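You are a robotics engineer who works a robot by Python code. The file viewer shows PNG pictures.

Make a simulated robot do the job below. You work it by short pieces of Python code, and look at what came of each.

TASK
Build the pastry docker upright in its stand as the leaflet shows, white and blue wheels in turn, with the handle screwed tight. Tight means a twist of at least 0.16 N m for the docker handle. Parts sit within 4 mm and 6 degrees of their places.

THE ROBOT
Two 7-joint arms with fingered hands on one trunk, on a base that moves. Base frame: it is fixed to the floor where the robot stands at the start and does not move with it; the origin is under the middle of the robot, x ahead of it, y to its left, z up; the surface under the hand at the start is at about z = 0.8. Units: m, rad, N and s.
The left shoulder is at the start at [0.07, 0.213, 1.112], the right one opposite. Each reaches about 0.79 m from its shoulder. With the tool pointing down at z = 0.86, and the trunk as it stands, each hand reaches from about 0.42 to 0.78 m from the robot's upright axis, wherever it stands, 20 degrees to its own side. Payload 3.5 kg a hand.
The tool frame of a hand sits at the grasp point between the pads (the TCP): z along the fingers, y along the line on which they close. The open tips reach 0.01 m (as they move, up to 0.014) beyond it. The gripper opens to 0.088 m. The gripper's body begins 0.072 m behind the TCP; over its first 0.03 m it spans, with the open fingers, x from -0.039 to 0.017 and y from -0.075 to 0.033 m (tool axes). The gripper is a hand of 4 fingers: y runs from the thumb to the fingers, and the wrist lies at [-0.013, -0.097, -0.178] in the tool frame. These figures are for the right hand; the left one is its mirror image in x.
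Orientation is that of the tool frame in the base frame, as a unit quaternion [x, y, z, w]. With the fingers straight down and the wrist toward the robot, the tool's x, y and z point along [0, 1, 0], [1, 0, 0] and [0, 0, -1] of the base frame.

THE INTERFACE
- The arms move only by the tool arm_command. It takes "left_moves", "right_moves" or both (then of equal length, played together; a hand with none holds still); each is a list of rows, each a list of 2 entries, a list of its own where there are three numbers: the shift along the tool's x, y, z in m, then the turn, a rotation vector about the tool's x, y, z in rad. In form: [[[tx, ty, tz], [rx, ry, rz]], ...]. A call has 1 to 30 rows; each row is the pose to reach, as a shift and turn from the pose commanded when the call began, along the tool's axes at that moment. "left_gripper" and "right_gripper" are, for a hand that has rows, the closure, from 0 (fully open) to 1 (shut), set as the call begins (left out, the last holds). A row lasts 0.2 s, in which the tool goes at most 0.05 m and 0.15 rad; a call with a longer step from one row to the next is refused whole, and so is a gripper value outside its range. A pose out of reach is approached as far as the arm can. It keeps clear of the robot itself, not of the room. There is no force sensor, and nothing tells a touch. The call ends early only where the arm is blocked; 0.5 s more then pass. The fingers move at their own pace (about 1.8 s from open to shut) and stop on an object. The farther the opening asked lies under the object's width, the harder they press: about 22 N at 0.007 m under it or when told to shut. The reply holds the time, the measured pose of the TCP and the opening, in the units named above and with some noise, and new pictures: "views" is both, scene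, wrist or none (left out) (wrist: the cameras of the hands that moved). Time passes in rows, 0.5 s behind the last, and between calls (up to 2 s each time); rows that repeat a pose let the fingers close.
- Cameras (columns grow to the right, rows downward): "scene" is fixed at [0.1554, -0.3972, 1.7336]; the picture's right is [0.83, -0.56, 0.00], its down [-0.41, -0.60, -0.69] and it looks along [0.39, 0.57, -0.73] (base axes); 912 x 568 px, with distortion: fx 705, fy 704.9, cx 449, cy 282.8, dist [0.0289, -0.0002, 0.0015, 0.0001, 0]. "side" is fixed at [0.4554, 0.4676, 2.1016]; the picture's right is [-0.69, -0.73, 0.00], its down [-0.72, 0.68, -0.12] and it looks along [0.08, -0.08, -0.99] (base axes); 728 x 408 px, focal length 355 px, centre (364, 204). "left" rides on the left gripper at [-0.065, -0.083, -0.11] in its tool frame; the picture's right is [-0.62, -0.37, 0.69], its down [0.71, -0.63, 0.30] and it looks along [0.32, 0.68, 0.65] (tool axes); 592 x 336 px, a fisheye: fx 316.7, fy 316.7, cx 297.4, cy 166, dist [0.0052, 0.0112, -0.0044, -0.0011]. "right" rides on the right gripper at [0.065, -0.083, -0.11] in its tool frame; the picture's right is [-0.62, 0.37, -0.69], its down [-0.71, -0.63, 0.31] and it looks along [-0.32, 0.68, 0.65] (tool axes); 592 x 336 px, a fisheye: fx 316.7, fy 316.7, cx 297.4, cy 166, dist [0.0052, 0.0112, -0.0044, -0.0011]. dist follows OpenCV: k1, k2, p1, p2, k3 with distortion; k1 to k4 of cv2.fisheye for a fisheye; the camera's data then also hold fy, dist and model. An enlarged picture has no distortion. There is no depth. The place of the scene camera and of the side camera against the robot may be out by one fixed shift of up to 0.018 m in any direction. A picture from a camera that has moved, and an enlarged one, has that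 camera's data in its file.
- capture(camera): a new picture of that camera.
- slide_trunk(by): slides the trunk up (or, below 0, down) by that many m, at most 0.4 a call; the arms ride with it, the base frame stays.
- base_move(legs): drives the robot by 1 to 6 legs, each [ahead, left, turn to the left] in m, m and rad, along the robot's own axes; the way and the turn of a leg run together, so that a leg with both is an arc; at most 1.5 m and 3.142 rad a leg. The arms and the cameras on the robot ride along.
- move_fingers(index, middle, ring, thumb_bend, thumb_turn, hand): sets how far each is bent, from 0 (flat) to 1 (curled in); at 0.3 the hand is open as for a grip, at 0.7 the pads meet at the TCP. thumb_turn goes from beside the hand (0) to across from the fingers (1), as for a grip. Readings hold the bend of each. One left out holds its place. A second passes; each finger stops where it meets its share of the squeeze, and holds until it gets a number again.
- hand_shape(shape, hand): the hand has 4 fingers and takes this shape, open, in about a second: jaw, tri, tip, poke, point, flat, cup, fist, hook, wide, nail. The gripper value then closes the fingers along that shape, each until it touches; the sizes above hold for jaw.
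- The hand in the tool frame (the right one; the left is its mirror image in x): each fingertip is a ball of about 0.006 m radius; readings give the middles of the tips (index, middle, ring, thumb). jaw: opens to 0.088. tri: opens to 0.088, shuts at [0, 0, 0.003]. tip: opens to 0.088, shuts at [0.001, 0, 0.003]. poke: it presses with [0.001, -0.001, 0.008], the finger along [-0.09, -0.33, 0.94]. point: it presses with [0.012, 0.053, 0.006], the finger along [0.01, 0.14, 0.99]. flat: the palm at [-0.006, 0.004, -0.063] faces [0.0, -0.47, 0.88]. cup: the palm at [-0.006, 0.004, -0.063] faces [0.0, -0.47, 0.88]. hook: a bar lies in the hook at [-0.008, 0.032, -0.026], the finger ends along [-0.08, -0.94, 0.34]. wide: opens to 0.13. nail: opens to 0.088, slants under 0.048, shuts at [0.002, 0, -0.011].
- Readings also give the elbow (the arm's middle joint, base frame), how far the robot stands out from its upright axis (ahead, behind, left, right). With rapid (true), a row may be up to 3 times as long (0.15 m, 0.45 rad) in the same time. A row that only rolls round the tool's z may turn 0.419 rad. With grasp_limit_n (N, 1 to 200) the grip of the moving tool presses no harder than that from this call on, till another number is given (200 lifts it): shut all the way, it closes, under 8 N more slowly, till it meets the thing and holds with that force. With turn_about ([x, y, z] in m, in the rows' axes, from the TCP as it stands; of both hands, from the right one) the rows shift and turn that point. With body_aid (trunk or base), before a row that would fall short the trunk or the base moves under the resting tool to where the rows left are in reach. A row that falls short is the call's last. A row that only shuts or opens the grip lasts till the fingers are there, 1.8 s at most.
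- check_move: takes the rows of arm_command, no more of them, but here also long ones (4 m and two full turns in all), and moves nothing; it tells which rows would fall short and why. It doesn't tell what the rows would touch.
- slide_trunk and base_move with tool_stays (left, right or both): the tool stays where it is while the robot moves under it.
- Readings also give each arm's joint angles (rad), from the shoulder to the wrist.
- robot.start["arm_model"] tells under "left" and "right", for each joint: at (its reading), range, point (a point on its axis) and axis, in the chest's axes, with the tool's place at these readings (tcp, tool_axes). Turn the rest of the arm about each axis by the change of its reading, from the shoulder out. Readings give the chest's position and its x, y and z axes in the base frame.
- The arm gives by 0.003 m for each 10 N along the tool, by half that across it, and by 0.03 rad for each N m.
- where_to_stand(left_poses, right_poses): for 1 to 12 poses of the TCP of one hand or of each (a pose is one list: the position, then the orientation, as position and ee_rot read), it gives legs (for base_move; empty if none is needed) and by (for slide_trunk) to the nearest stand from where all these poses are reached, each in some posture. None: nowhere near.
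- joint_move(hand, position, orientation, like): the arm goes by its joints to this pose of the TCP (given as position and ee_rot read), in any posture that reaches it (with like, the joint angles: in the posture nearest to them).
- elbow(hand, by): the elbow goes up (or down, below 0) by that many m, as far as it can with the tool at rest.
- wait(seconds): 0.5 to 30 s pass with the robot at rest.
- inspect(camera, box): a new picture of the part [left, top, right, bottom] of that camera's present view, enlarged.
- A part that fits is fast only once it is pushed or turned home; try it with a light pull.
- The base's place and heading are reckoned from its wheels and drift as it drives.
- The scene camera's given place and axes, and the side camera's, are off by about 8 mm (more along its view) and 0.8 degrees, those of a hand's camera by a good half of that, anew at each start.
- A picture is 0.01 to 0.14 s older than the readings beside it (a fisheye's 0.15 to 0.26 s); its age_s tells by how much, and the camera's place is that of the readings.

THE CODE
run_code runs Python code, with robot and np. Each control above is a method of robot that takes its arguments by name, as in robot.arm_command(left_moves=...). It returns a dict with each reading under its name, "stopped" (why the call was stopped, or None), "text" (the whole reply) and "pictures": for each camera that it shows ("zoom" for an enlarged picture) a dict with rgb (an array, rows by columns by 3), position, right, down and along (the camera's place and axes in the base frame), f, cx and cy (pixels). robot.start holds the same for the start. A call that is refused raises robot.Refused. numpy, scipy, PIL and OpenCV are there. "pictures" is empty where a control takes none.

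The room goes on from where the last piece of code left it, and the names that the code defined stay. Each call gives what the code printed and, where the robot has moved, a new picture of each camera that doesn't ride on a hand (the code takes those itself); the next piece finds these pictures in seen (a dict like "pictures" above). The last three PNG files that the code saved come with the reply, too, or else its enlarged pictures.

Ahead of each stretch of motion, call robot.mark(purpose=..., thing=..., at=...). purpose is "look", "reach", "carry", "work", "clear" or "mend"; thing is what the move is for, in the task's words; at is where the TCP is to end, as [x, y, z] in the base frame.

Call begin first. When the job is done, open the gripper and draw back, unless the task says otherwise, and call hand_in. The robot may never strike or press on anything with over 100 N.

Request:
begin()

```text
The code runs in /workdir/runs/start0.
time_s: 0.0
left_position: [0.327, 0.4575, 1.1292]
left_ee_rot: [0.707, 0.707, -0.001, 0.001]
left_gripper_width: 0.0877
left_shape: jaw
left_bend: [0.3, 0.3, 0.3, 0.3, 0.97]
left_fingertips: [[-0.005, 0.049, 0.0017], [0.0095, 0.0507, 0.0026], [0.0231, 0.0498, -0.0001], [-0.0002, -0.0496, 0.0007]]
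left_joint angles: [2.964, -0.007, -1.358, 1.977, -1.056, -0.599, -0.48]
left_elbow: [0.1261, 0.2403, 1.4004]
right_position: [0.5413, 0.0583, 1.148]
right_ee_rot: [0.707, 0.707, -0.001, 0.0]
right_gripper_width: 0.0875
right_shape: jaw
right_bend: [0.3, 0.3, 0.3, 0.3, 0.97]
right_fingertips: [[0.0049, 0.0491, 0.0015], [-0.0101, 0.0504, 0.003], [-0.0229, 0.0499, 0.0], [0.0004, -0.0494, 0.0011]]
right_joint angles: [2.555, -0.209, 0.983, 1.133, 1.089, -0.571, -0.185]
right_elbow: [0.2401, -0.1276, 1.3373]
trunk travel left (down, up): [-0.675, 0.165]
robot x, y, heading: [-0.0008, 0.001, 0.001]
stands out: [0.605, 0.265, 0.519, 0.274]
chest position: [0.0019, 0.002, 1.111]
chest axes: [[1.0, 0.0, -0.0023], [0.0, 1.0, -0.0016], [0.0023, 0.0016, 1.0]]
at 0 s; pictures: scene, side
```

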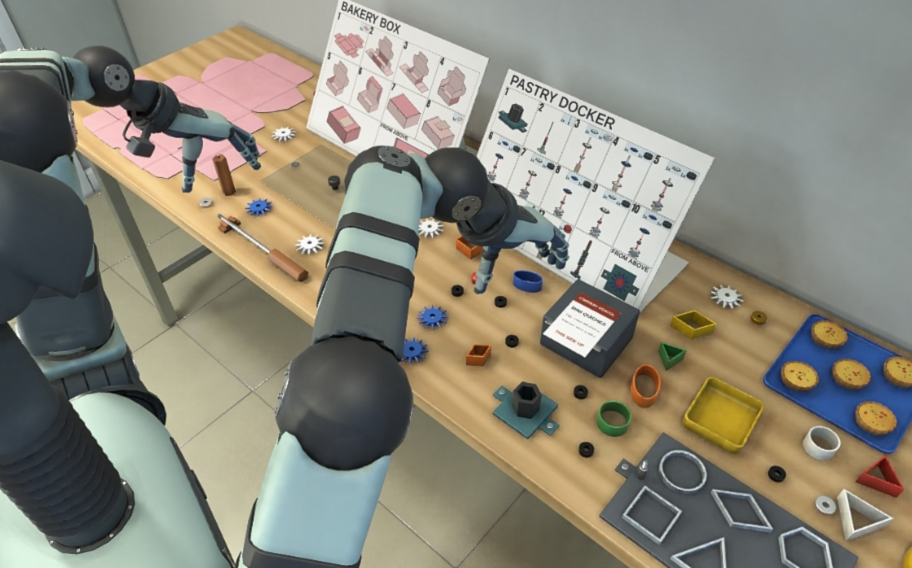

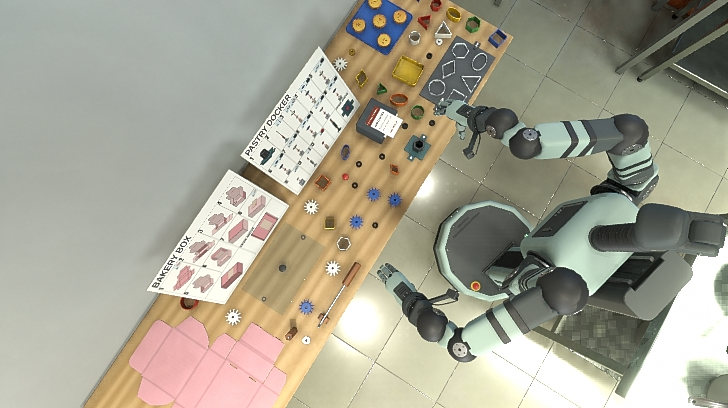

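```python
import numpy as np
from PIL import Image
print(robot.start.keys())
print(robot.start['arm_model'])
def z(cam,box,name):
    r=robot.inspect(camera=cam,box=box)
    p=r['pictures']['zoom']
    Image.fromarray(p['rgb']).save(name)
    return p
p1=z('scene',[470,60,720,310],'a.png')
p2=z('side',[235,40,365,200],'b.png')
print(p1['rgb'].shape,{k:v for k,v in p1.items() if k!='rgb'})
```

```text
dict_keys(['stopped', 'text', 'time_s', 'left_position', 'left_ee_rot', 'left_gripper_width', 'left_shape', 'left_bend', 'left_fingertips', 'left_joint angles', 'left_elbow', 'right_position', 'right_ee_rot', 'right_gripper_width', 'right_shape', 'right_bend', 'right_fingertips', 'right_joint angles', 'right_elbow', 'trunk travel left (down, up)', 'robot x, y, heading', 'stands out', 'chest position', 'chest axes', 'pictures', 'arm_model'])
{'left': {'at': [2.96339, -0.00681, -1.35787, 1.97781, -1.05558, -0.5983, -0.47944], 'range': [[-1.15192, 2.96706], [-0.40143, 2.56563], [-2.56563, 2.56563], [0.03491, 2.51327], [-1.46608, 1.46608], [-2.00713, 2.00713], [-3.00197, 3.00197]], 'point': [[0.0675, 0.1437, 0.0005], [0.0675, 0.2111, 0.0006], [0.083, 0.2104, 0.0878], [0.1252, 0.2369, 0.2903], [0.1594, 0.4475, 0.2239], [0.2243, 0.4664, 0.1982], [0.2576, 0.4665, 0.1544]], 'axis': [[0.0, -1.0, -0.0016], [-0.9846, -0.0003, 0.1751], [-0.1751, 0.0084, -0.9845], [-0.9621, 0.211, 0.1729], [0.2436, 0.3791, 0.8927], [0.3672, -0.888, 0.2769], [-0.6046, -0.0016, 0.7965]], 'slides': [False, False, False, False, False, False, False], 'tcp': [0.3218, 0.4541, 0.0207], 'tool_axes': [[0.0002, 1.0, 0.0022], [1.0, -0.0002, 0.0035], [0.0035, 0.0022, -1.0]]}, 'right': {'at': [2.55569, -0.21014, 0.98175, 1.13342, 1.08926, -0.57055, -0.18535], 'range': [[-1.15192, 2.96706], [-0.40143, 2.56563], [-2.56563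, 2.56563], [0.03491, 2.51327], [-1.46608, 1.46608], [-2.00713, 2.00713], [-3.00197, 3.00197]], 'point': [[0.0675, -0.1471, 0.0001], [0.0675, -0.2146, 0.0], [0.1152, -0.1963, 0.0723], [0.2371, -0.1299, 0.2279], [0.3712, 0.0484, 0.2412], [0.4386, 0.0412, 0.2159], [0.4718, 0.0413, 0.1721]], 'axis': [[0.0, -1.0, -0.0016], [0.8345, 0.0009, -0.551], [0.5389, 0.2073, 0.8165], [-0.7577, 0.5427, 0.3623], [-0.3323, 0.157, -0.93], [-0.1469, -0.9826, -0.1135], [0.6046, 0.0016, -0.7965]], 'slides': [False, False, False, False, False, False, False], 'tcp': [0.5361, 0.0542, 0.0385], 'tool_axes': [[0.0001, 1.0, 0.002], [1.0, -0.0001, 0.0035], [0.0035, 0.002, -1.0]]}}
(572, 912, 3) {'position': array([ 0.1554, -0.3972,  1.7336]), 'right': array([ 0.8261, -0.5636,  0.    ]), 'down': array([-0.41  , -0.6009, -0.6862]), 'along': array([ 0.3867,  0.5668, -0.7274]), 'f': 1613.7, 'cx': 123.1, 'cy': 509.2, 'age_s': 0.067}
at 0 s; pictures: a.png, b.png
```

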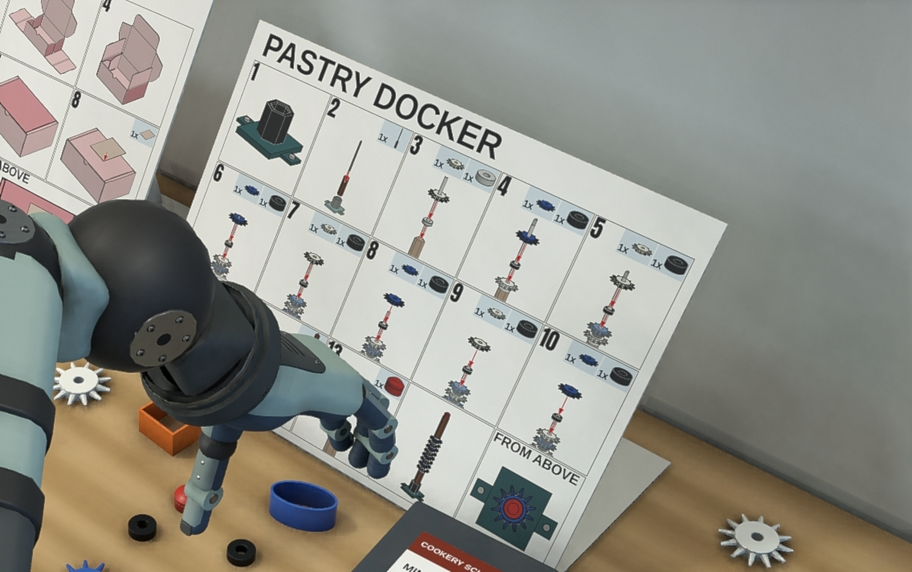

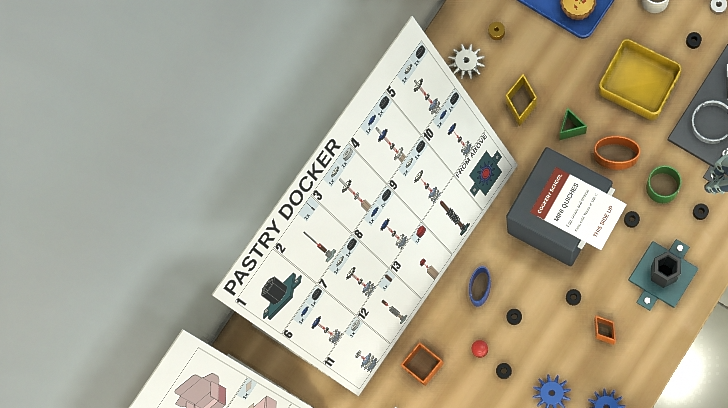

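```python
p1=z('scene',[490,85,640,180],'a.png')
p2=z('scene',[560,130,710,225],'b.png')
p3=z('scene',[480,150,630,245],'c.png')
```

```text
at 0 s; pictures: a.png, b.png, c.png
```

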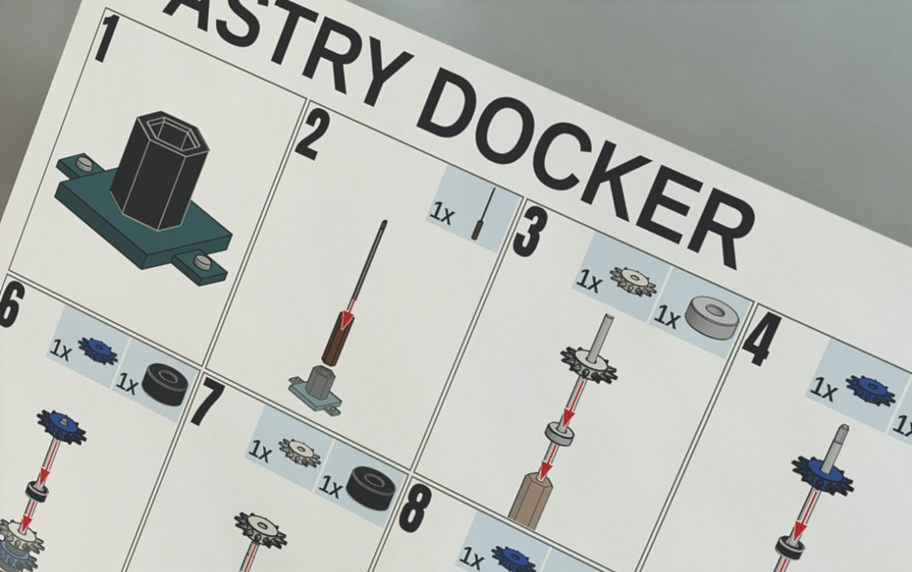

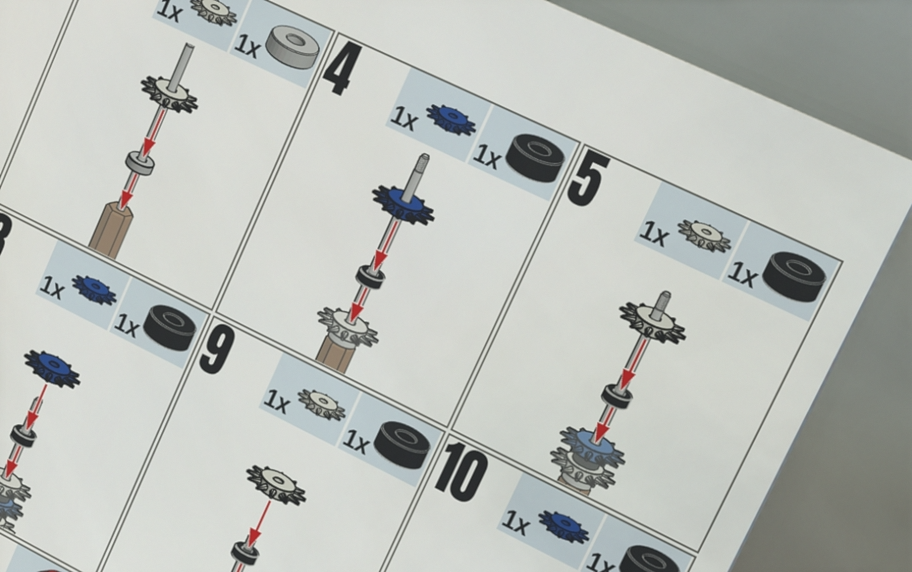

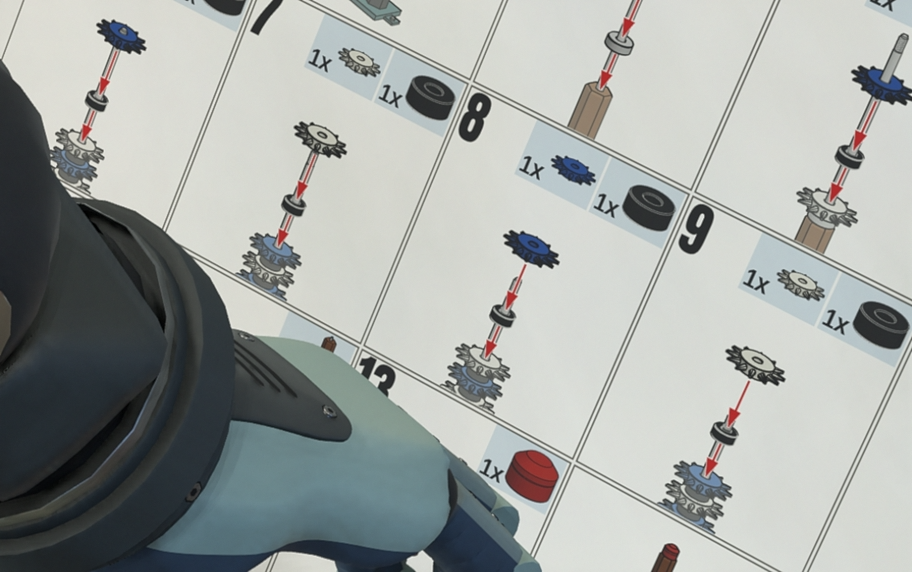

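```python
p1=z('scene',[545,195,695,310],'a.png')
p2=z('side',[275,140,335,200],'b.png')
p3=z('side',[295,100,355,160],'c.png')
```

```text
at 0 s; pictures: a.png, b.png, c.png
```

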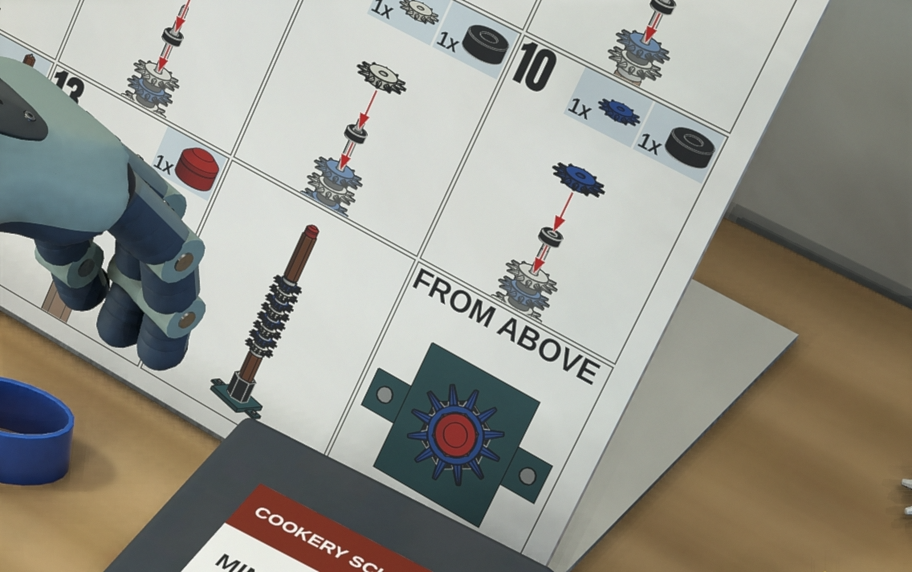

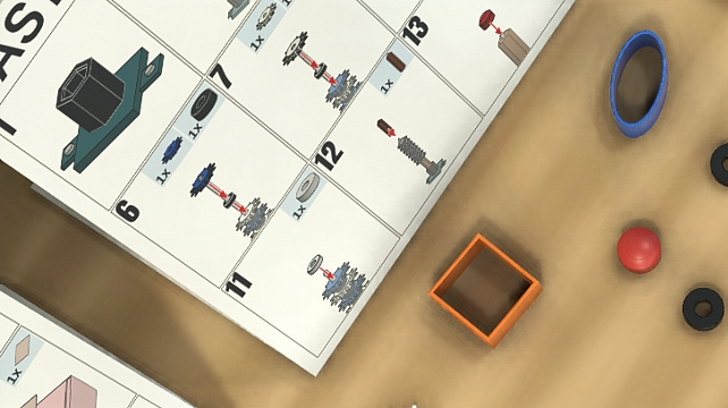

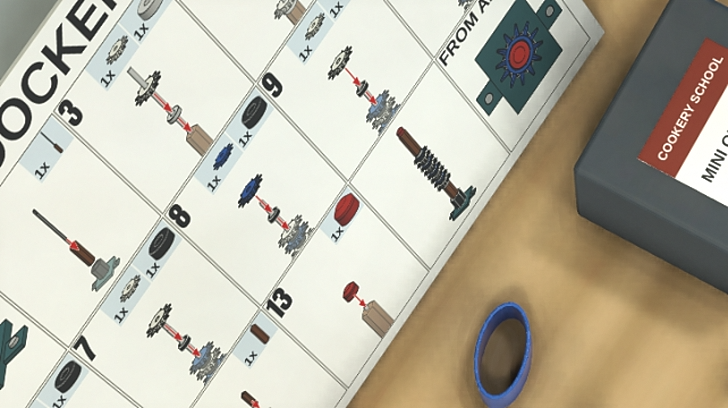

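```python
p1=z('side',[220,235,400,355],'a.png')
p2=z('side',[290,140,450,250],'b.png')
p3=z('side',[320,0,520,140],'c.png')
```

```text
at 0 s; pictures: a.png, b.png, c.png
```

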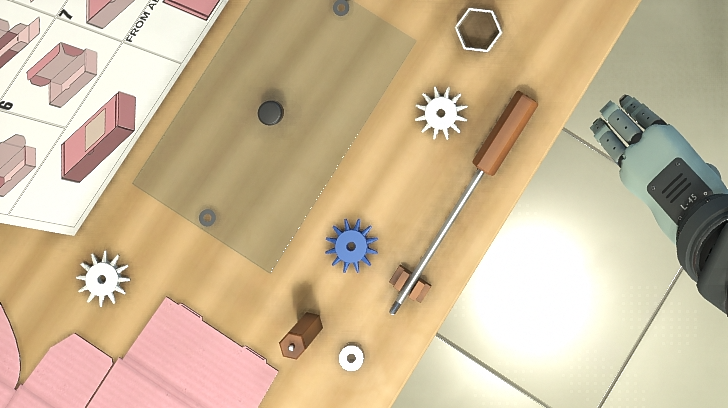

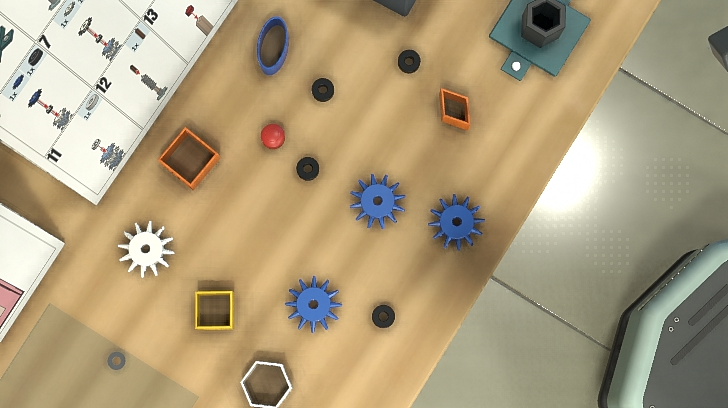

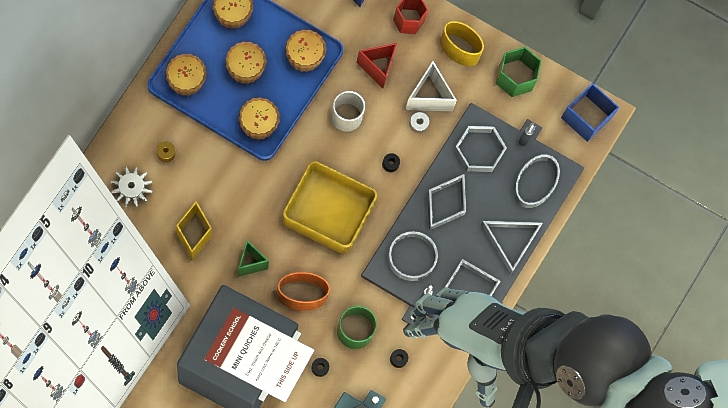

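```python
p1=z('scene',[180,120,380,290],'a.png')
p2=z('scene',[390,250,650,470],'b.png')
p3=z('scene',[650,260,912,568],'c.png')
```

```text
at 0 s; pictures: a.png, b.png, c.png
```

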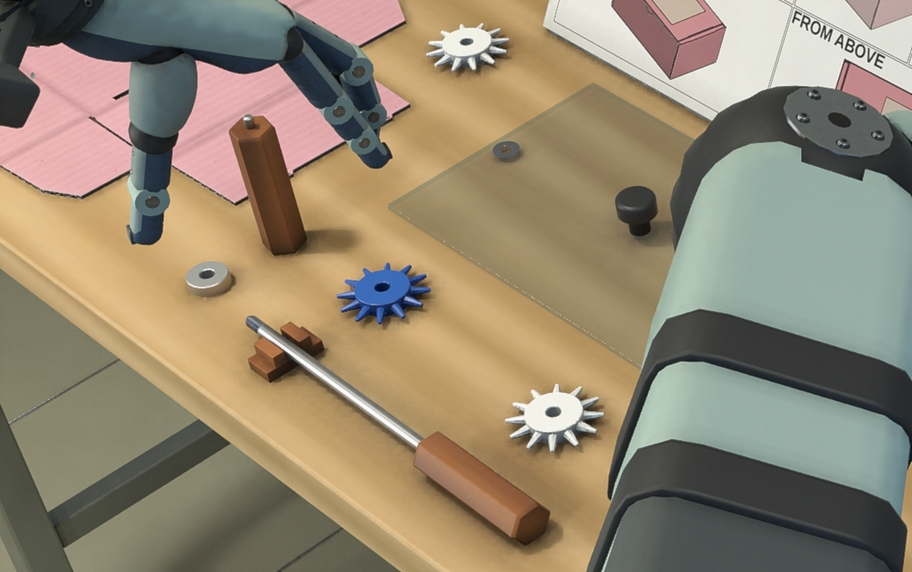

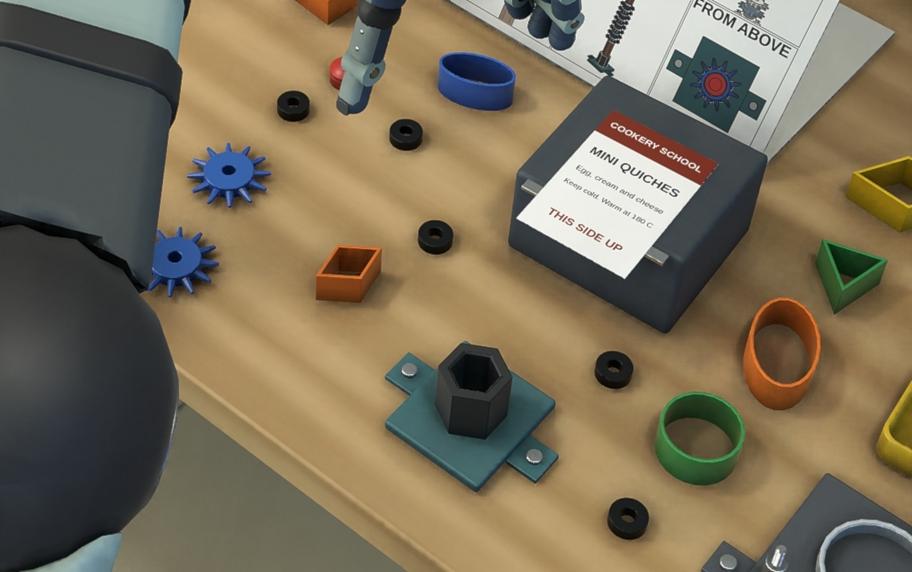

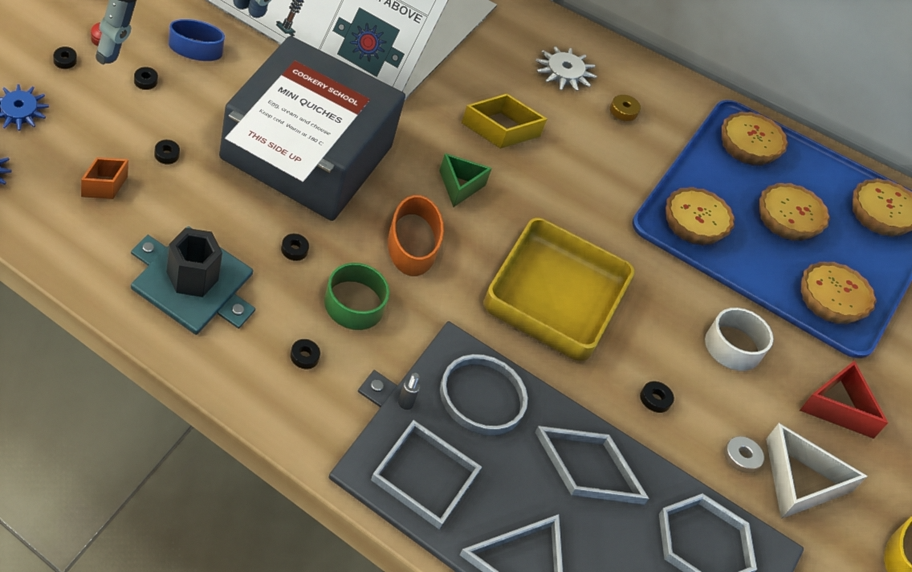

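```python
def zz(cam,c,half=None):
    W,H=(912,568) if cam=='scene' else ((728,408) if cam=='side' else (592,336))
    if half is None: hw,hh=W/12,H/12
    else: hw,hh=half,half*H/W
    l=int(round(min(max(c[0]-hw,0),W-2*hw))); t=int(round(min(max(c[1]-hh,0),H-2*hh)))
    r=robot.inspect(camera=cam,box=[l,t,int(round(l+2*hw)),int(round(t+2*hh))])
    return r['pictures']['zoom']
def crop(p,c,h,s):
    im=Image.fromarray(p['rgb']).crop((c[0]-h,c[1]-h,c[0]+h,c[1]+h)).resize((2*h*s,2*h*s),Image.LANCZOS)
    return im
def tile(ims,name,cols=3):
    w=max(i.width for i in ims);h=max(i.height for i in ims)
    rows=(len(ims)+cols-1)//cols
    o=Image.new('RGB',(w*cols,h*rows))
    for k,i in enumerate(ims): o.paste(i,((k%cols)*w,(k//cols)*h))
    o.save(name)
ims=[]
for cam,c in [('scene',(206,203)),('scene',(825,505)),('scene',(777,473)),('scene',(758,317)),('scene',(604,135)),('side',(300,169))]:
    p=zz(cam,c,20)
    print(p['rgb'].shape,p['f'])
    ims.append(Image.fromarray(p['rgb']).resize((500,312)))
tile(ims,'a.png')
p=zz('scene',(225,190));Image.fromarray(p['rgb']).save('b.png')
p=zz('scene',(526,405));Image.fromarray(p['rgb']).save('c.png')
```

```text
(572, 912, 3) 11150.6
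(572, 912, 3) 11150.6
(572, 912, 3) 11150.6
(572, 912, 3) 11150.6
(572, 912, 3) 11150.6
(408, 728, 3) 5675.9
at 0 s; pictures: a.png, b.png, c.png
```

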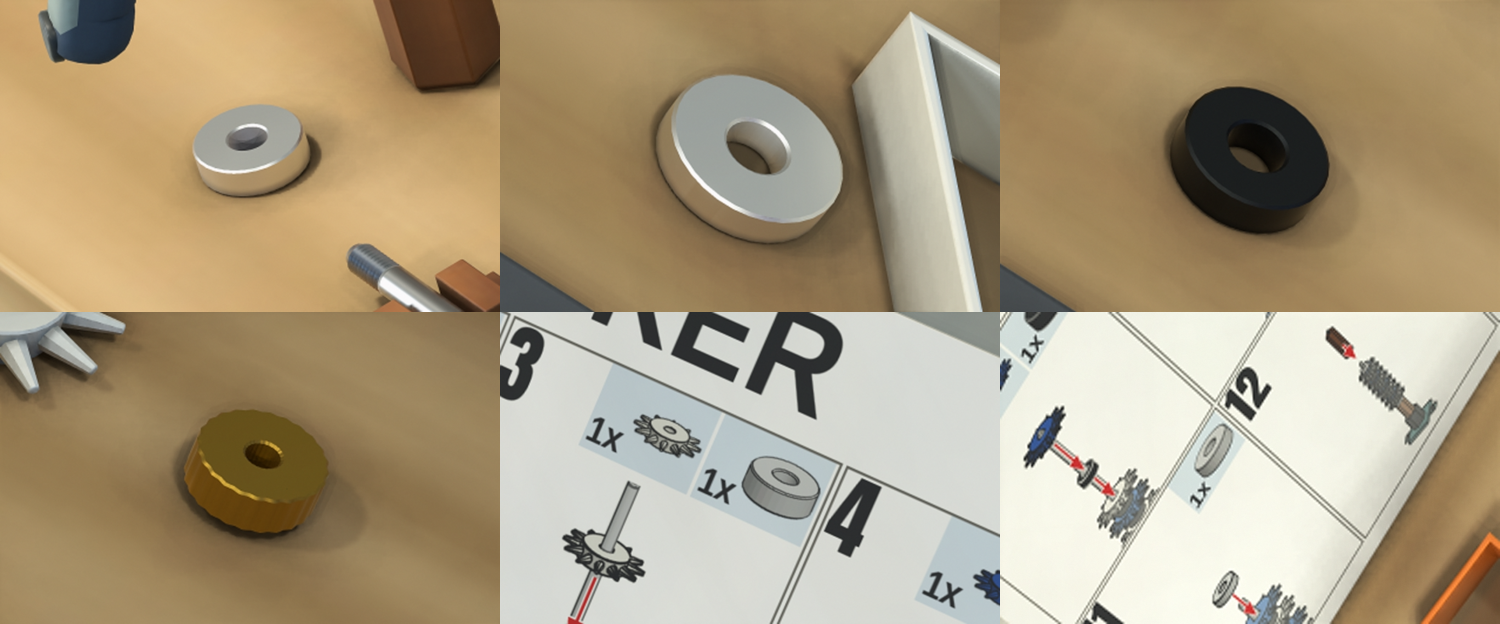

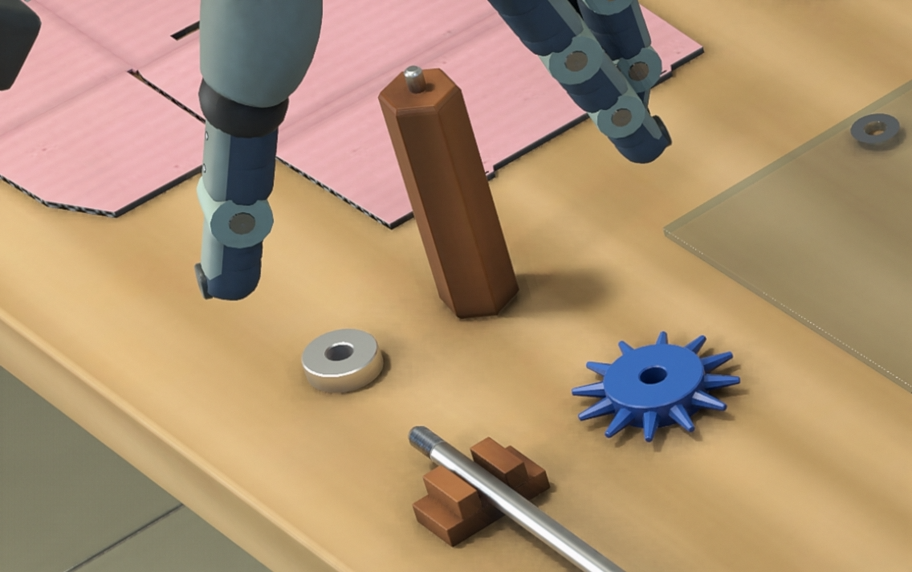

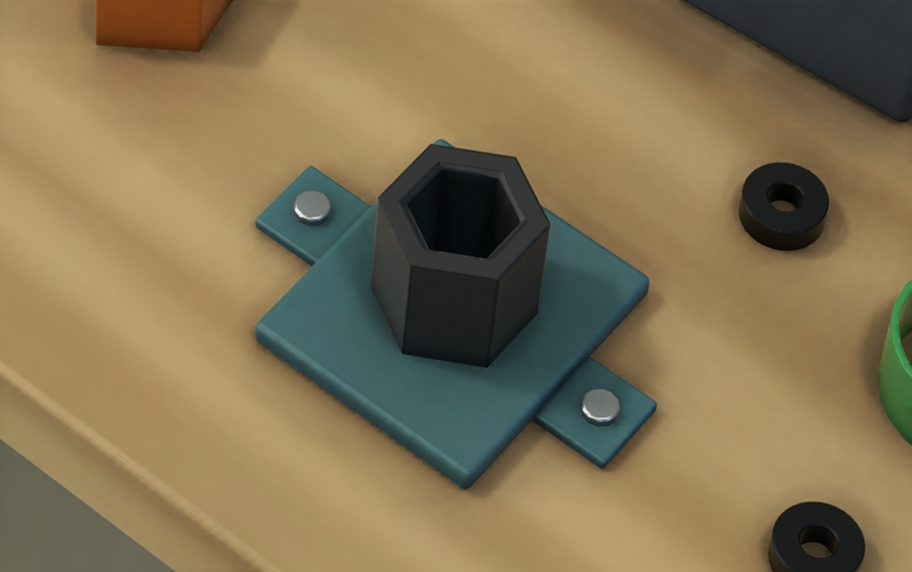

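```python
import cv2
S=robot.start['pictures']
for k,p in S.items(): print(k,{a:b for a,b in p.items() if a!='rgb'})
def ray(p,uv):
    u,v=uv
    if 'dist' in p and p.get('dist') is not None and np.any(np.array(p['dist'])!=0):
        K=np.array([[p['f'],0,p['cx']],[0,p.get('fy',p['f']),p['cy']],[0,0,1.]])
        pt=np.array([[[u,v]]],float)
        if 'fish' in str(p.get('model','')): n=cv2.fisheye.undistortPoints(pt,K,np.array(p['dist'],float))[0,0]
        else: n=cv2.undistortPoints(pt,K,np.array(p['dist'],float))[0,0]
    else: n=np.array([(u-p['cx'])/p['f'],(v-p['cy'])/p.get('fy',p['f'])])
    d=n[0]*np.array(p['right'])+n[1]*np.array(p['down'])+np.array(p['along'])
    return np.array(p['position'],float),d/np.linalg.norm(d)
def onz(p,uv,z):
    o,d=ray(p,uv); return o+d*(z-o[2])/d[2]
def tri(rs):
    A=np.zeros((3,3));b=np.zeros(3)
    for o,d in rs:
        M=np.eye(3)-np.outer(d,d);A+=M;b+=M@o
    x=np.linalg.solve(A,b)
    return x,[np.linalg.norm(np.cross(x-o,d)) for o,d in rs]
pairs={'greyL':((206,202),(306,340)),'greyR':((825,504),(439,41)),'blueA':((259,206),(306,307)),'whiteA':((283,133),(233,317)),'whiteB':((309,243),(333,268)),'whiteC':((430,228),(311,207)),'whiteD':((727,296),(341,63)),
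'blueB':((433,316),(373,194)),'blueC':((412,350),(395,200)),'k1':((457,290),(355,185)),'k2':((500,301),(359,164)),'k3':((512,340),(382,157)),'k4':((580,391),(405,125)),'k5':((586,449),(432,123)),'k6':((777,472),(454,55)),'stand':((527,392),(419,145))}
np.set_printoptions(precision=4,suppress=True,linewidth=160)
for k,(a,b) in pairs.items():
    print(k,*tri([ray(S['scene'],a),ray(S['side'],b)]), onz(S['scene'],a,.81),onz(S['side'],b,.81))
Image.fromarray(S['side']['rgb']).resize((1456,816),Image.LANCZOS).save('a.png')
```

```text
scene {'position': array([ 0.1554, -0.3972,  1.7336]), 'right': array([ 0.8261, -0.5636,  0.    ]), 'down': array([-0.41  , -0.6009, -0.6862]), 'along': array([ 0.3867,  0.5668, -0.7274]), 'f': 705.0, 'cx': 449.0, 'cy': 282.8, 'fy': 704.9, 'dist': array([ 0.0289, -0.0002,  0.0015,  0.0001,  0.    ]), 'model': 'radial', 'age_s': 0.067}
right {'position': array([0.4593, 0.1226, 1.2585]), 'right': array([ 0.3691, -0.6195,  0.6928]), 'down': array([-0.6297, -0.7149, -0.3039]), 'along': array([ 0.6835, -0.324 , -0.654 ]), 'f': 316.7, 'cx': 297.4, 'cy': 166.0, 'fy': 316.7, 'dist': array([ 0.0052,  0.0112, -0.0044, -0.0011]), 'model': 'fisheye', 'age_s': 0.192}
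left {'position': array([0.244 , 0.392 , 1.2381]), 'right': array([-0.3704, -0.6202, -0.6915]), 'down': array([-0.6292,  0.7152, -0.3043]), 'along': array([ 0.6832,  0.3224, -0.6551]), 'f': 316.7, 'cx': 297.4, 'cy': 166.0, 'fy': 316.7, 'dist': array([ 0.0052,  0.0112, -0.0044, -0.0011]), 'model': 'fisheye', 'age_s': 0.242}
side {'position': array([0.4554, 0.4676, 2.1016]), 'right': array([-0.6853, -0.7283,  0.    ]), 'down': array([-0.7233,  0.6806, -0.1165]), 'along': array([ 0.0848, -0.0798, -0.9932]), 'f': 354.7, 'cx': 364.0, 'cy': 204.0, 'age_s': 0.105}
greyL [0.3659 0.8496 0.7637] [np.float64(0.014874807447482478), np.float64(0.014874807447482376)] [0.3687 0.783  0.81  ] [0.3553 0.8413 0.81  ]
greyR [ 0.8469 -0.3078  0.7829] [np.float64(0.01080532162504826), np.float64(0.010805321625048237)] [ 0.8386 -0.3149  0.81  ] [ 0.8297 -0.2837  0.81  ]
blueA [0.452  0.7706 0.7663] [np.float64(0.014579702329868485), np.float64(0.014579702329868174)] [0.4513 0.7119 0.81  ] [0.4388 0.7656 0.81  ]
whiteA [0.6091 0.9905 0.7612] [np.float64(0.0148365402450475), np.float64(0.014836540245047552)] [0.5993 0.9152 0.81  ] [0.5901 0.9766 0.81  ]
whiteB [0.4865 0.6028 0.7719] [np.float64(0.013330531466999158), np.float64(0.01333053146699918)] [0.4853 0.5584 0.81  ] [0.4735 0.6034 0.81  ]
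whiteC [0.7111 0.5089 0.766 ] [np.float64(0.013385812794185124), np.float64(0.013385812794185185)] [0.6984 0.4643 0.81  ] [0.6907 0.5128 0.81  ]
whiteD [1.0481 0.0371 0.7798] [np.float64(0.011637745918717395), np.float64(0.011637745918717225)] [1.0333 0.0203 0.81  ] [1.0239 0.0541 0.81  ]
blueB [0.5848 0.3046 0.7717] [np.float64(0.012450908131762077), np.float64(0.012450908131762181)] [0.5793 0.273  0.81  ] [0.57   0.3143 0.81  ]
blueC [0.5116 0.26   0.7734] [np.float64(0.012984544223192828), np.float64(0.012984544223192887)] [0.5099 0.2309 0.81  ] [0.4985 0.2708 0.81  ]
k1 [0.6561 0.3309 0.7733] [np.float64(0.011928692743007886), np.float64(0.011928692743007998)] [0.6482 0.2999 0.81  ] [0.6398 0.3396 0.81  ]
k2 [0.7049 0.2639 0.7736] [np.float64(0.011985993773135202), np.float64(0.011985993773135294)] [0.6957 0.2356 0.81  ] [0.6874 0.2748 0.81  ]
k3 [0.6657 0.1802 0.7738] [np.float64(0.013442431193624703), np.float64(0.013442431193624845)] [0.6593 0.1545 0.81  ] [0.6481 0.1942 0.81  ]
k4 [0.6924 0.0307 0.7789] [np.float64(0.010056413792319252), np.float64(0.010056413792319068)] [0.6847 0.0137 0.81  ] [0.678  0.0462 0.81  ]
k5 [ 0.6284 -0.0525  0.7773] [np.float64(0.01183223791608043), np.float64(0.01183223791608031)] [ 0.6236 -0.0682  0.81  ] [ 0.6139 -0.0333  0.81  ]
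k6 [ 0.7465 -0.2528  0.89  ] [np.float64(0.018445985918208705), np.float64(0.01844598591820888)] [ 0.8242 -0.2476  0.81  ] [ 0.7491 -0.2854  0.81  ]
stand [0.5972 0.0583 0.8196] [np.float64(0.012992646946829865), np.float64(0.012992646946829892)] [0.6148 0.0589 0.81  ] [0.5865 0.0618 0.81  ]
at 0 s; pictures: a.png
```

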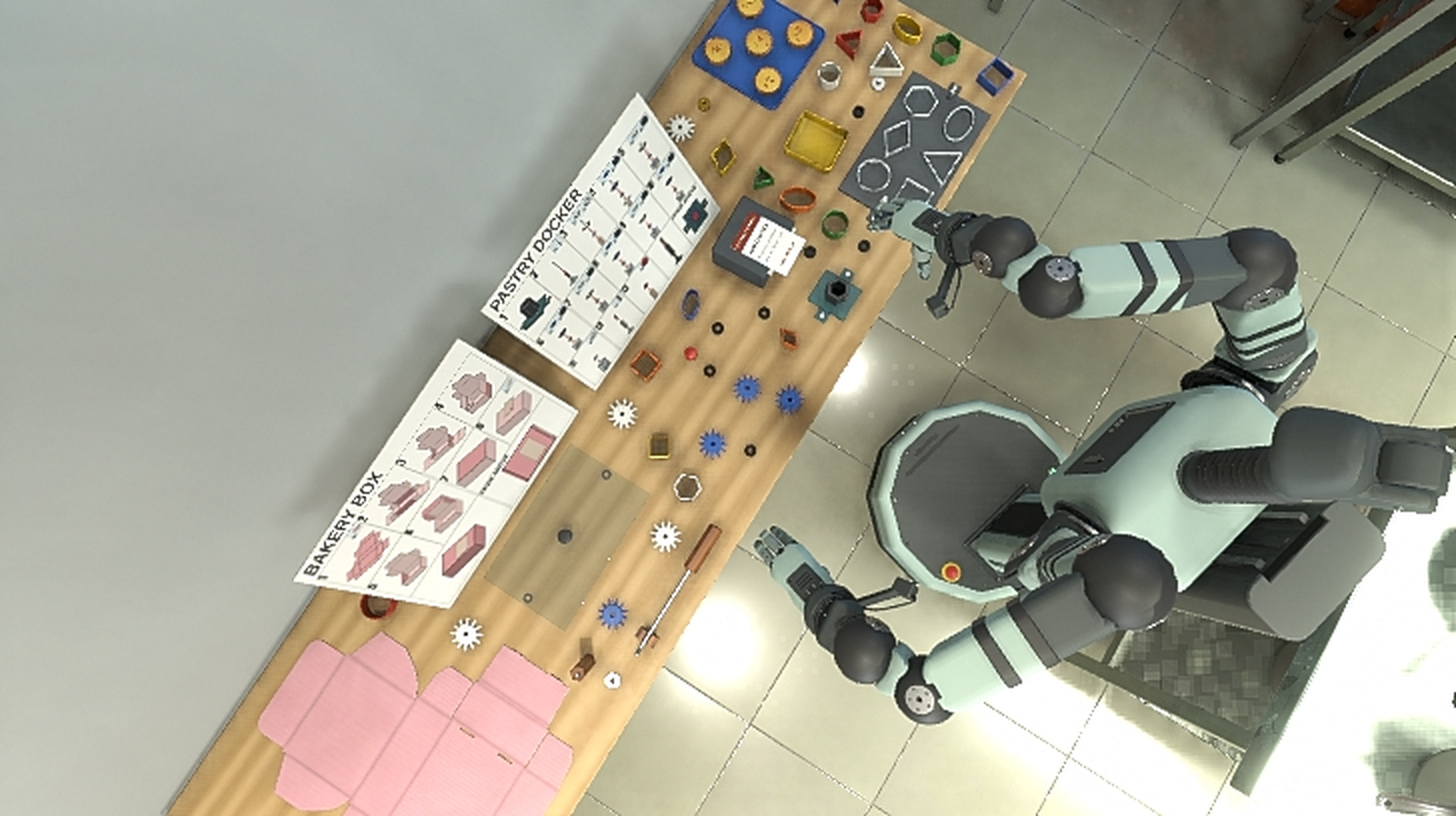

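```python
L=robot.capture(camera='left')['pictures']['left'];R=robot.capture(camera='right')['pictures']['right']
tile([Image.fromarray(L['rgb']).resize((1184,672),Image.LANCZOS),Image.fromarray(R['rgb']).resize((1184,672),Image.LANCZOS)],'a.png',1)
ims=[]
Z={}
for n,cam,c,h in [('sl','scene',(222,165),50),('sr','scene',(520,255),60),('dl','side',(390,280),40),('dr','side',(452,118),40)]:
    p=zz(cam,c,h);Z[n]=p
    ims.append(Image.fromarray(p['rgb']))
tile(ims[:2],'b.png',1);tile(ims[2:],'c.png',1)
print(robot.capture(camera='left')['text'])
```

```text
taken
at 0 s; pictures: a.png, b.png, c.png
```

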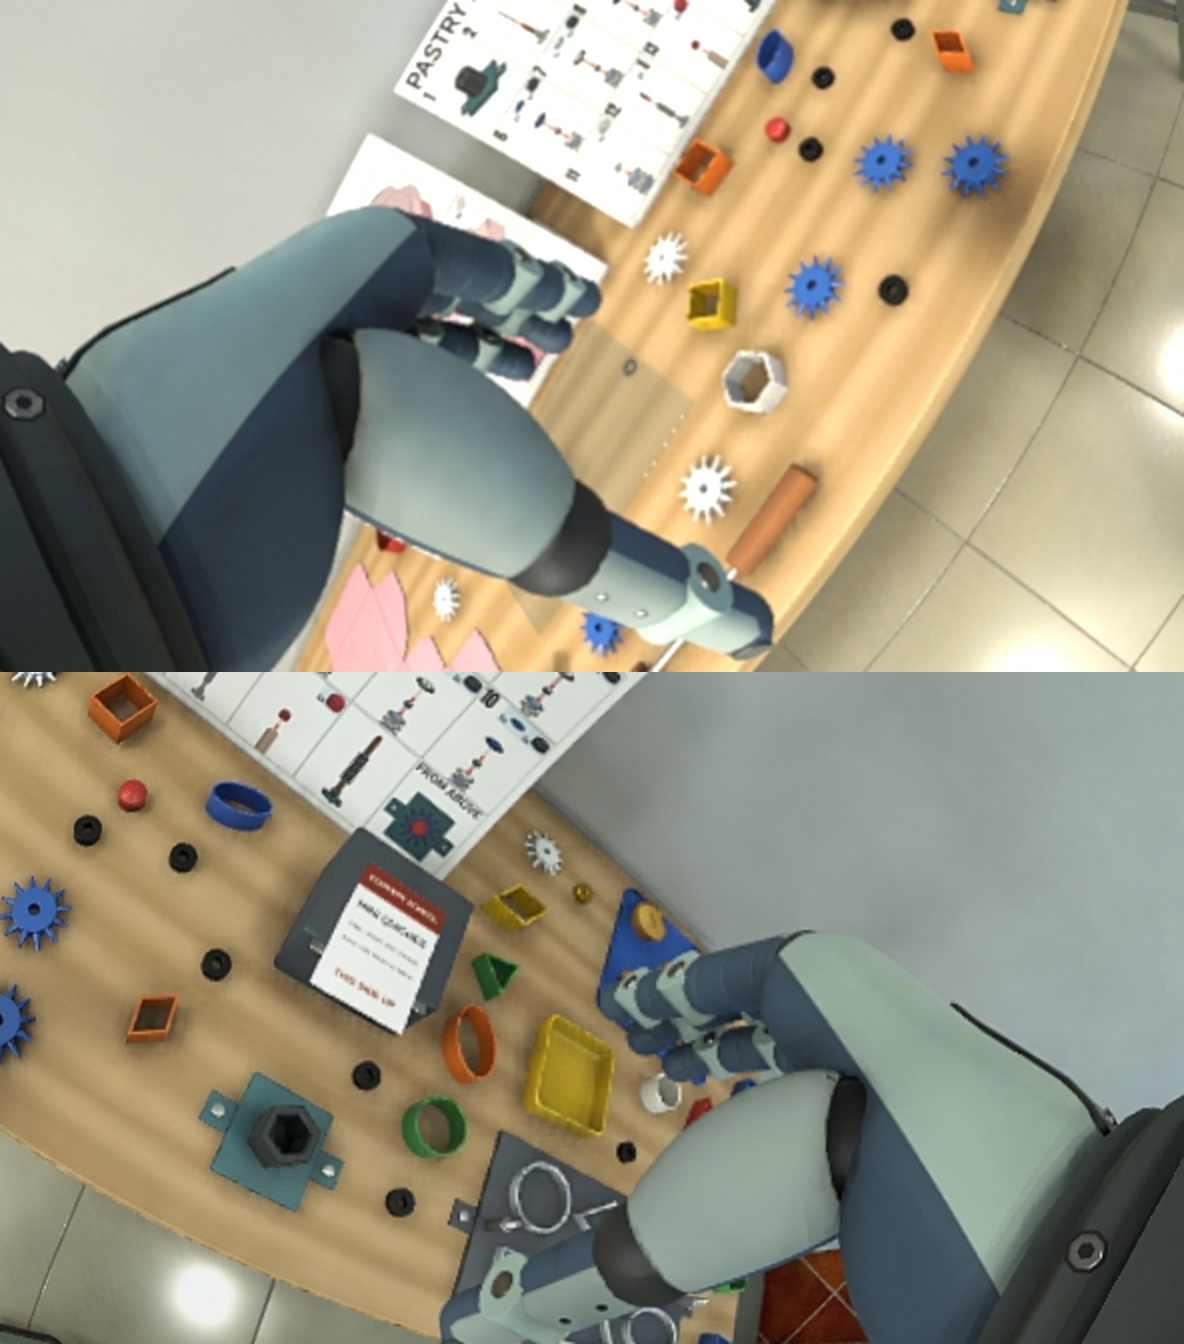

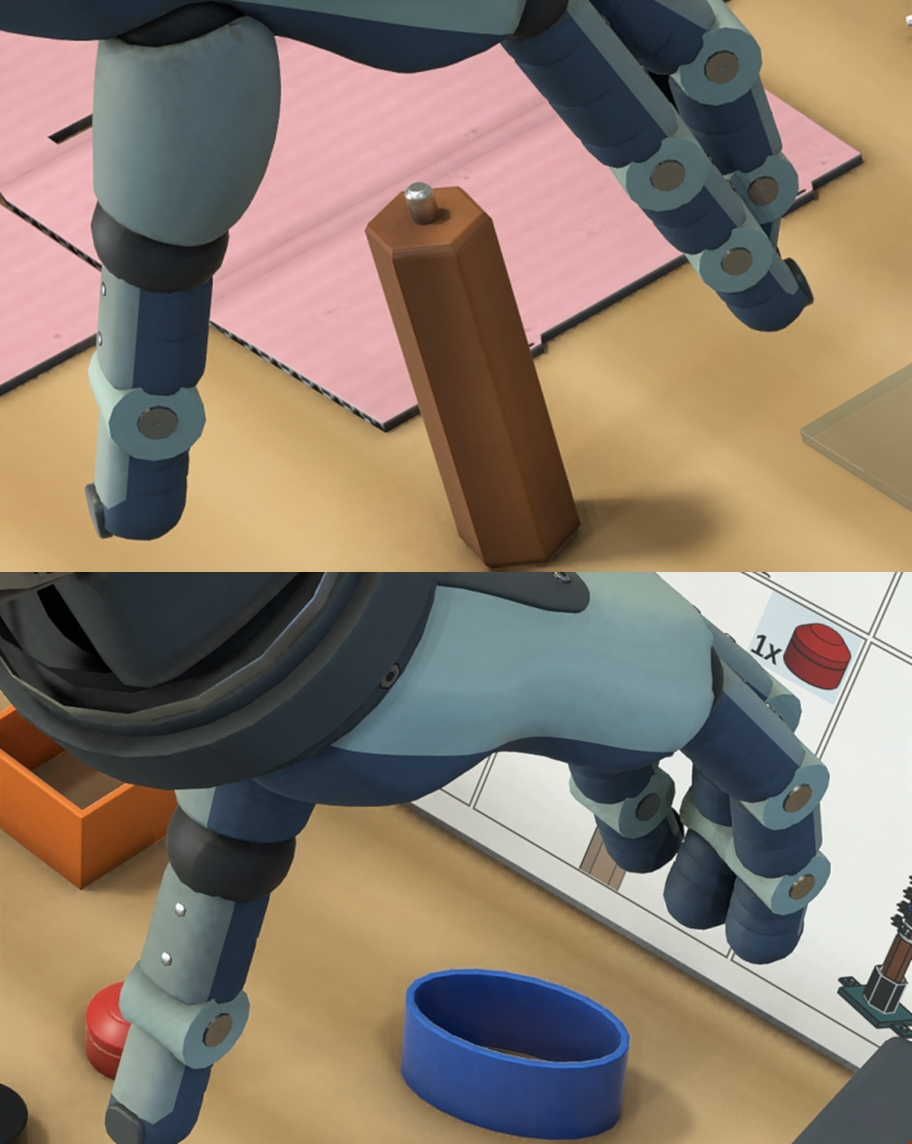

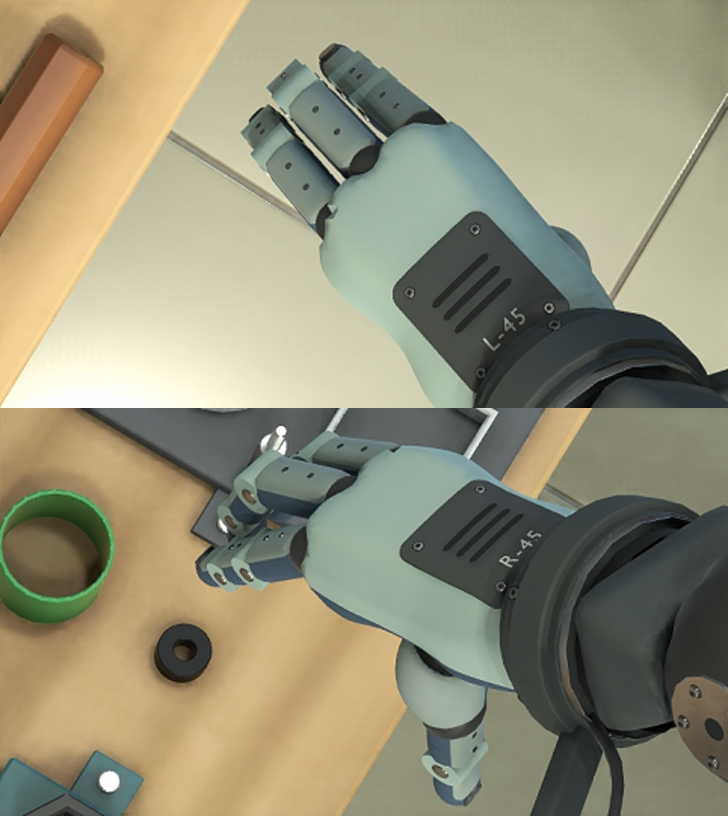

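```python
from scipy.spatial.transform import Rotation as Rot
from scipy import ndimage as ndi
from PIL import ImageDraw
SZ={'scene':(912,568),'side':(728,408),'left':(592,336),'right':(592,336)}
def proj(p,X):
    X=np.atleast_2d(X)-np.array(p['position'])
    c=np.stack([X@p['right'],X@p['down'],X@p['along']],1)
    x=c[:,:2]/c[:,2:]
    if p.get('dist') is not None:
        k=p['dist']
        if 'fish' in p['model']:
            r=np.linalg.norm(c[:,:2],axis=1);th=np.arctan2(r,c[:,2])
            td=th*(1+k[0]*th**2+k[1]*th**4+k[2]*th**6+k[3]*th**8)
            x=c[:,:2]*(td/np.maximum(r,1e-12))[:,None]
        else:
            r2=(x**2).sum(1);a=1+k[0]*r2+k[1]*r2**2+k[4]*r2**3
            x=np.stack([x[:,0]*a+2*k[2]*x[:,0]*x[:,1]+k[3]*(r2+2*x[:,0]**2),x[:,1]*a+k[2]*(r2+2*x[:,1]**2)+2*k[3]*x[:,0]*x[:,1]],1)
    return np.stack([x[:,0]*p['f']+p['cx'],x[:,1]*p.get('fy',p['f'])+p['cy']],1)
def zz(cam,c,half=None):
    W,H=SZ[cam]
    if half is None: half=W/12
    hw,hh=half,half*H/W
    l=int(round(min(max(c[0]-hw,0),W-2*hw))); t=int(round(min(max(c[1]-hh,0),H-2*hh)))
    r=robot.inspect(camera=cam,box=[l,t,int(round(l+2*hw)),int(round(t+2*hh))])
    p=r['pictures']['zoom'];p['cam']=cam
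    return p
px={
'scene':{'greyL':(206,202),'greyR':(825,504),'blueA':(259,206),'whiteA':(283,133),'whiteB':(309,243),'whiteC':(430,228),'whiteD':(727,296),'blueB':(433,316),'k1':(457,290),'k2':(500,301),'k3':(512,340),'k4':(580,391),'k5':(586,449),'k6':(777,472)},
'side':{'greyL':(306,340),'greyR':(439,41),'blueA':(306,307),'whiteA':(233,317),'whiteB':(333,268),'whiteC':(311,207),'whiteD':(341,63),'blueB':(373,194),'blueC':(395,200),'blueD':(356,222),'k1':(355,185),'k2':(359,164),'k3':(382,157),'k4':(405,126),'k5':(432,123),'k6':(429,55),'k7':(375,225),'cap':(345,177)},
'left':{'whiteA':(223,299),'whiteB':(353,244),'whiteC':(332,129),'blueB':(441,80),'blueC':(487,82),'blueD':(407,143),'k1':(405,74),'k2':(411,38),'k3':(451,14),'k7':(446,145),'cap':(388,65)},
'right':{'whiteD':(272,90),'k1':(43,79),'k2':(91,93),'k3':(108,146),'k4':(183,202),'k5':(200,265),'k6':(313,240),'cap':(66,62)}}
ZZ={}
for cam in px:
    for n,c in px[cam].items():
        ZZ[cam,n]=zz(cam,c,36 if cam!='side' else 24)
print({a:b for a,b in ZZ['left','k1'].items() if a!='rgb'},ZZ['left','k1']['rgb'].shape)
tile([Image.fromarray(p['rgb']).resize((228,136)) for p in ZZ.values()],'a.png',7)
```

```text
{'position': array([0.244 , 0.392 , 1.2381]), 'right': array([-0.3704, -0.6202, -0.6915]), 'down': array([-0.6292,  0.7152, -0.3043]), 'along': array([ 0.6832,  0.3224, -0.6551]), 'f': 2147.6, 'cx': -502.0, 'cy': 971.3, 'age_s': 0.242, 'cam': 'left'} (592, 592, 3)
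at 0 s; pictures: a.png
```

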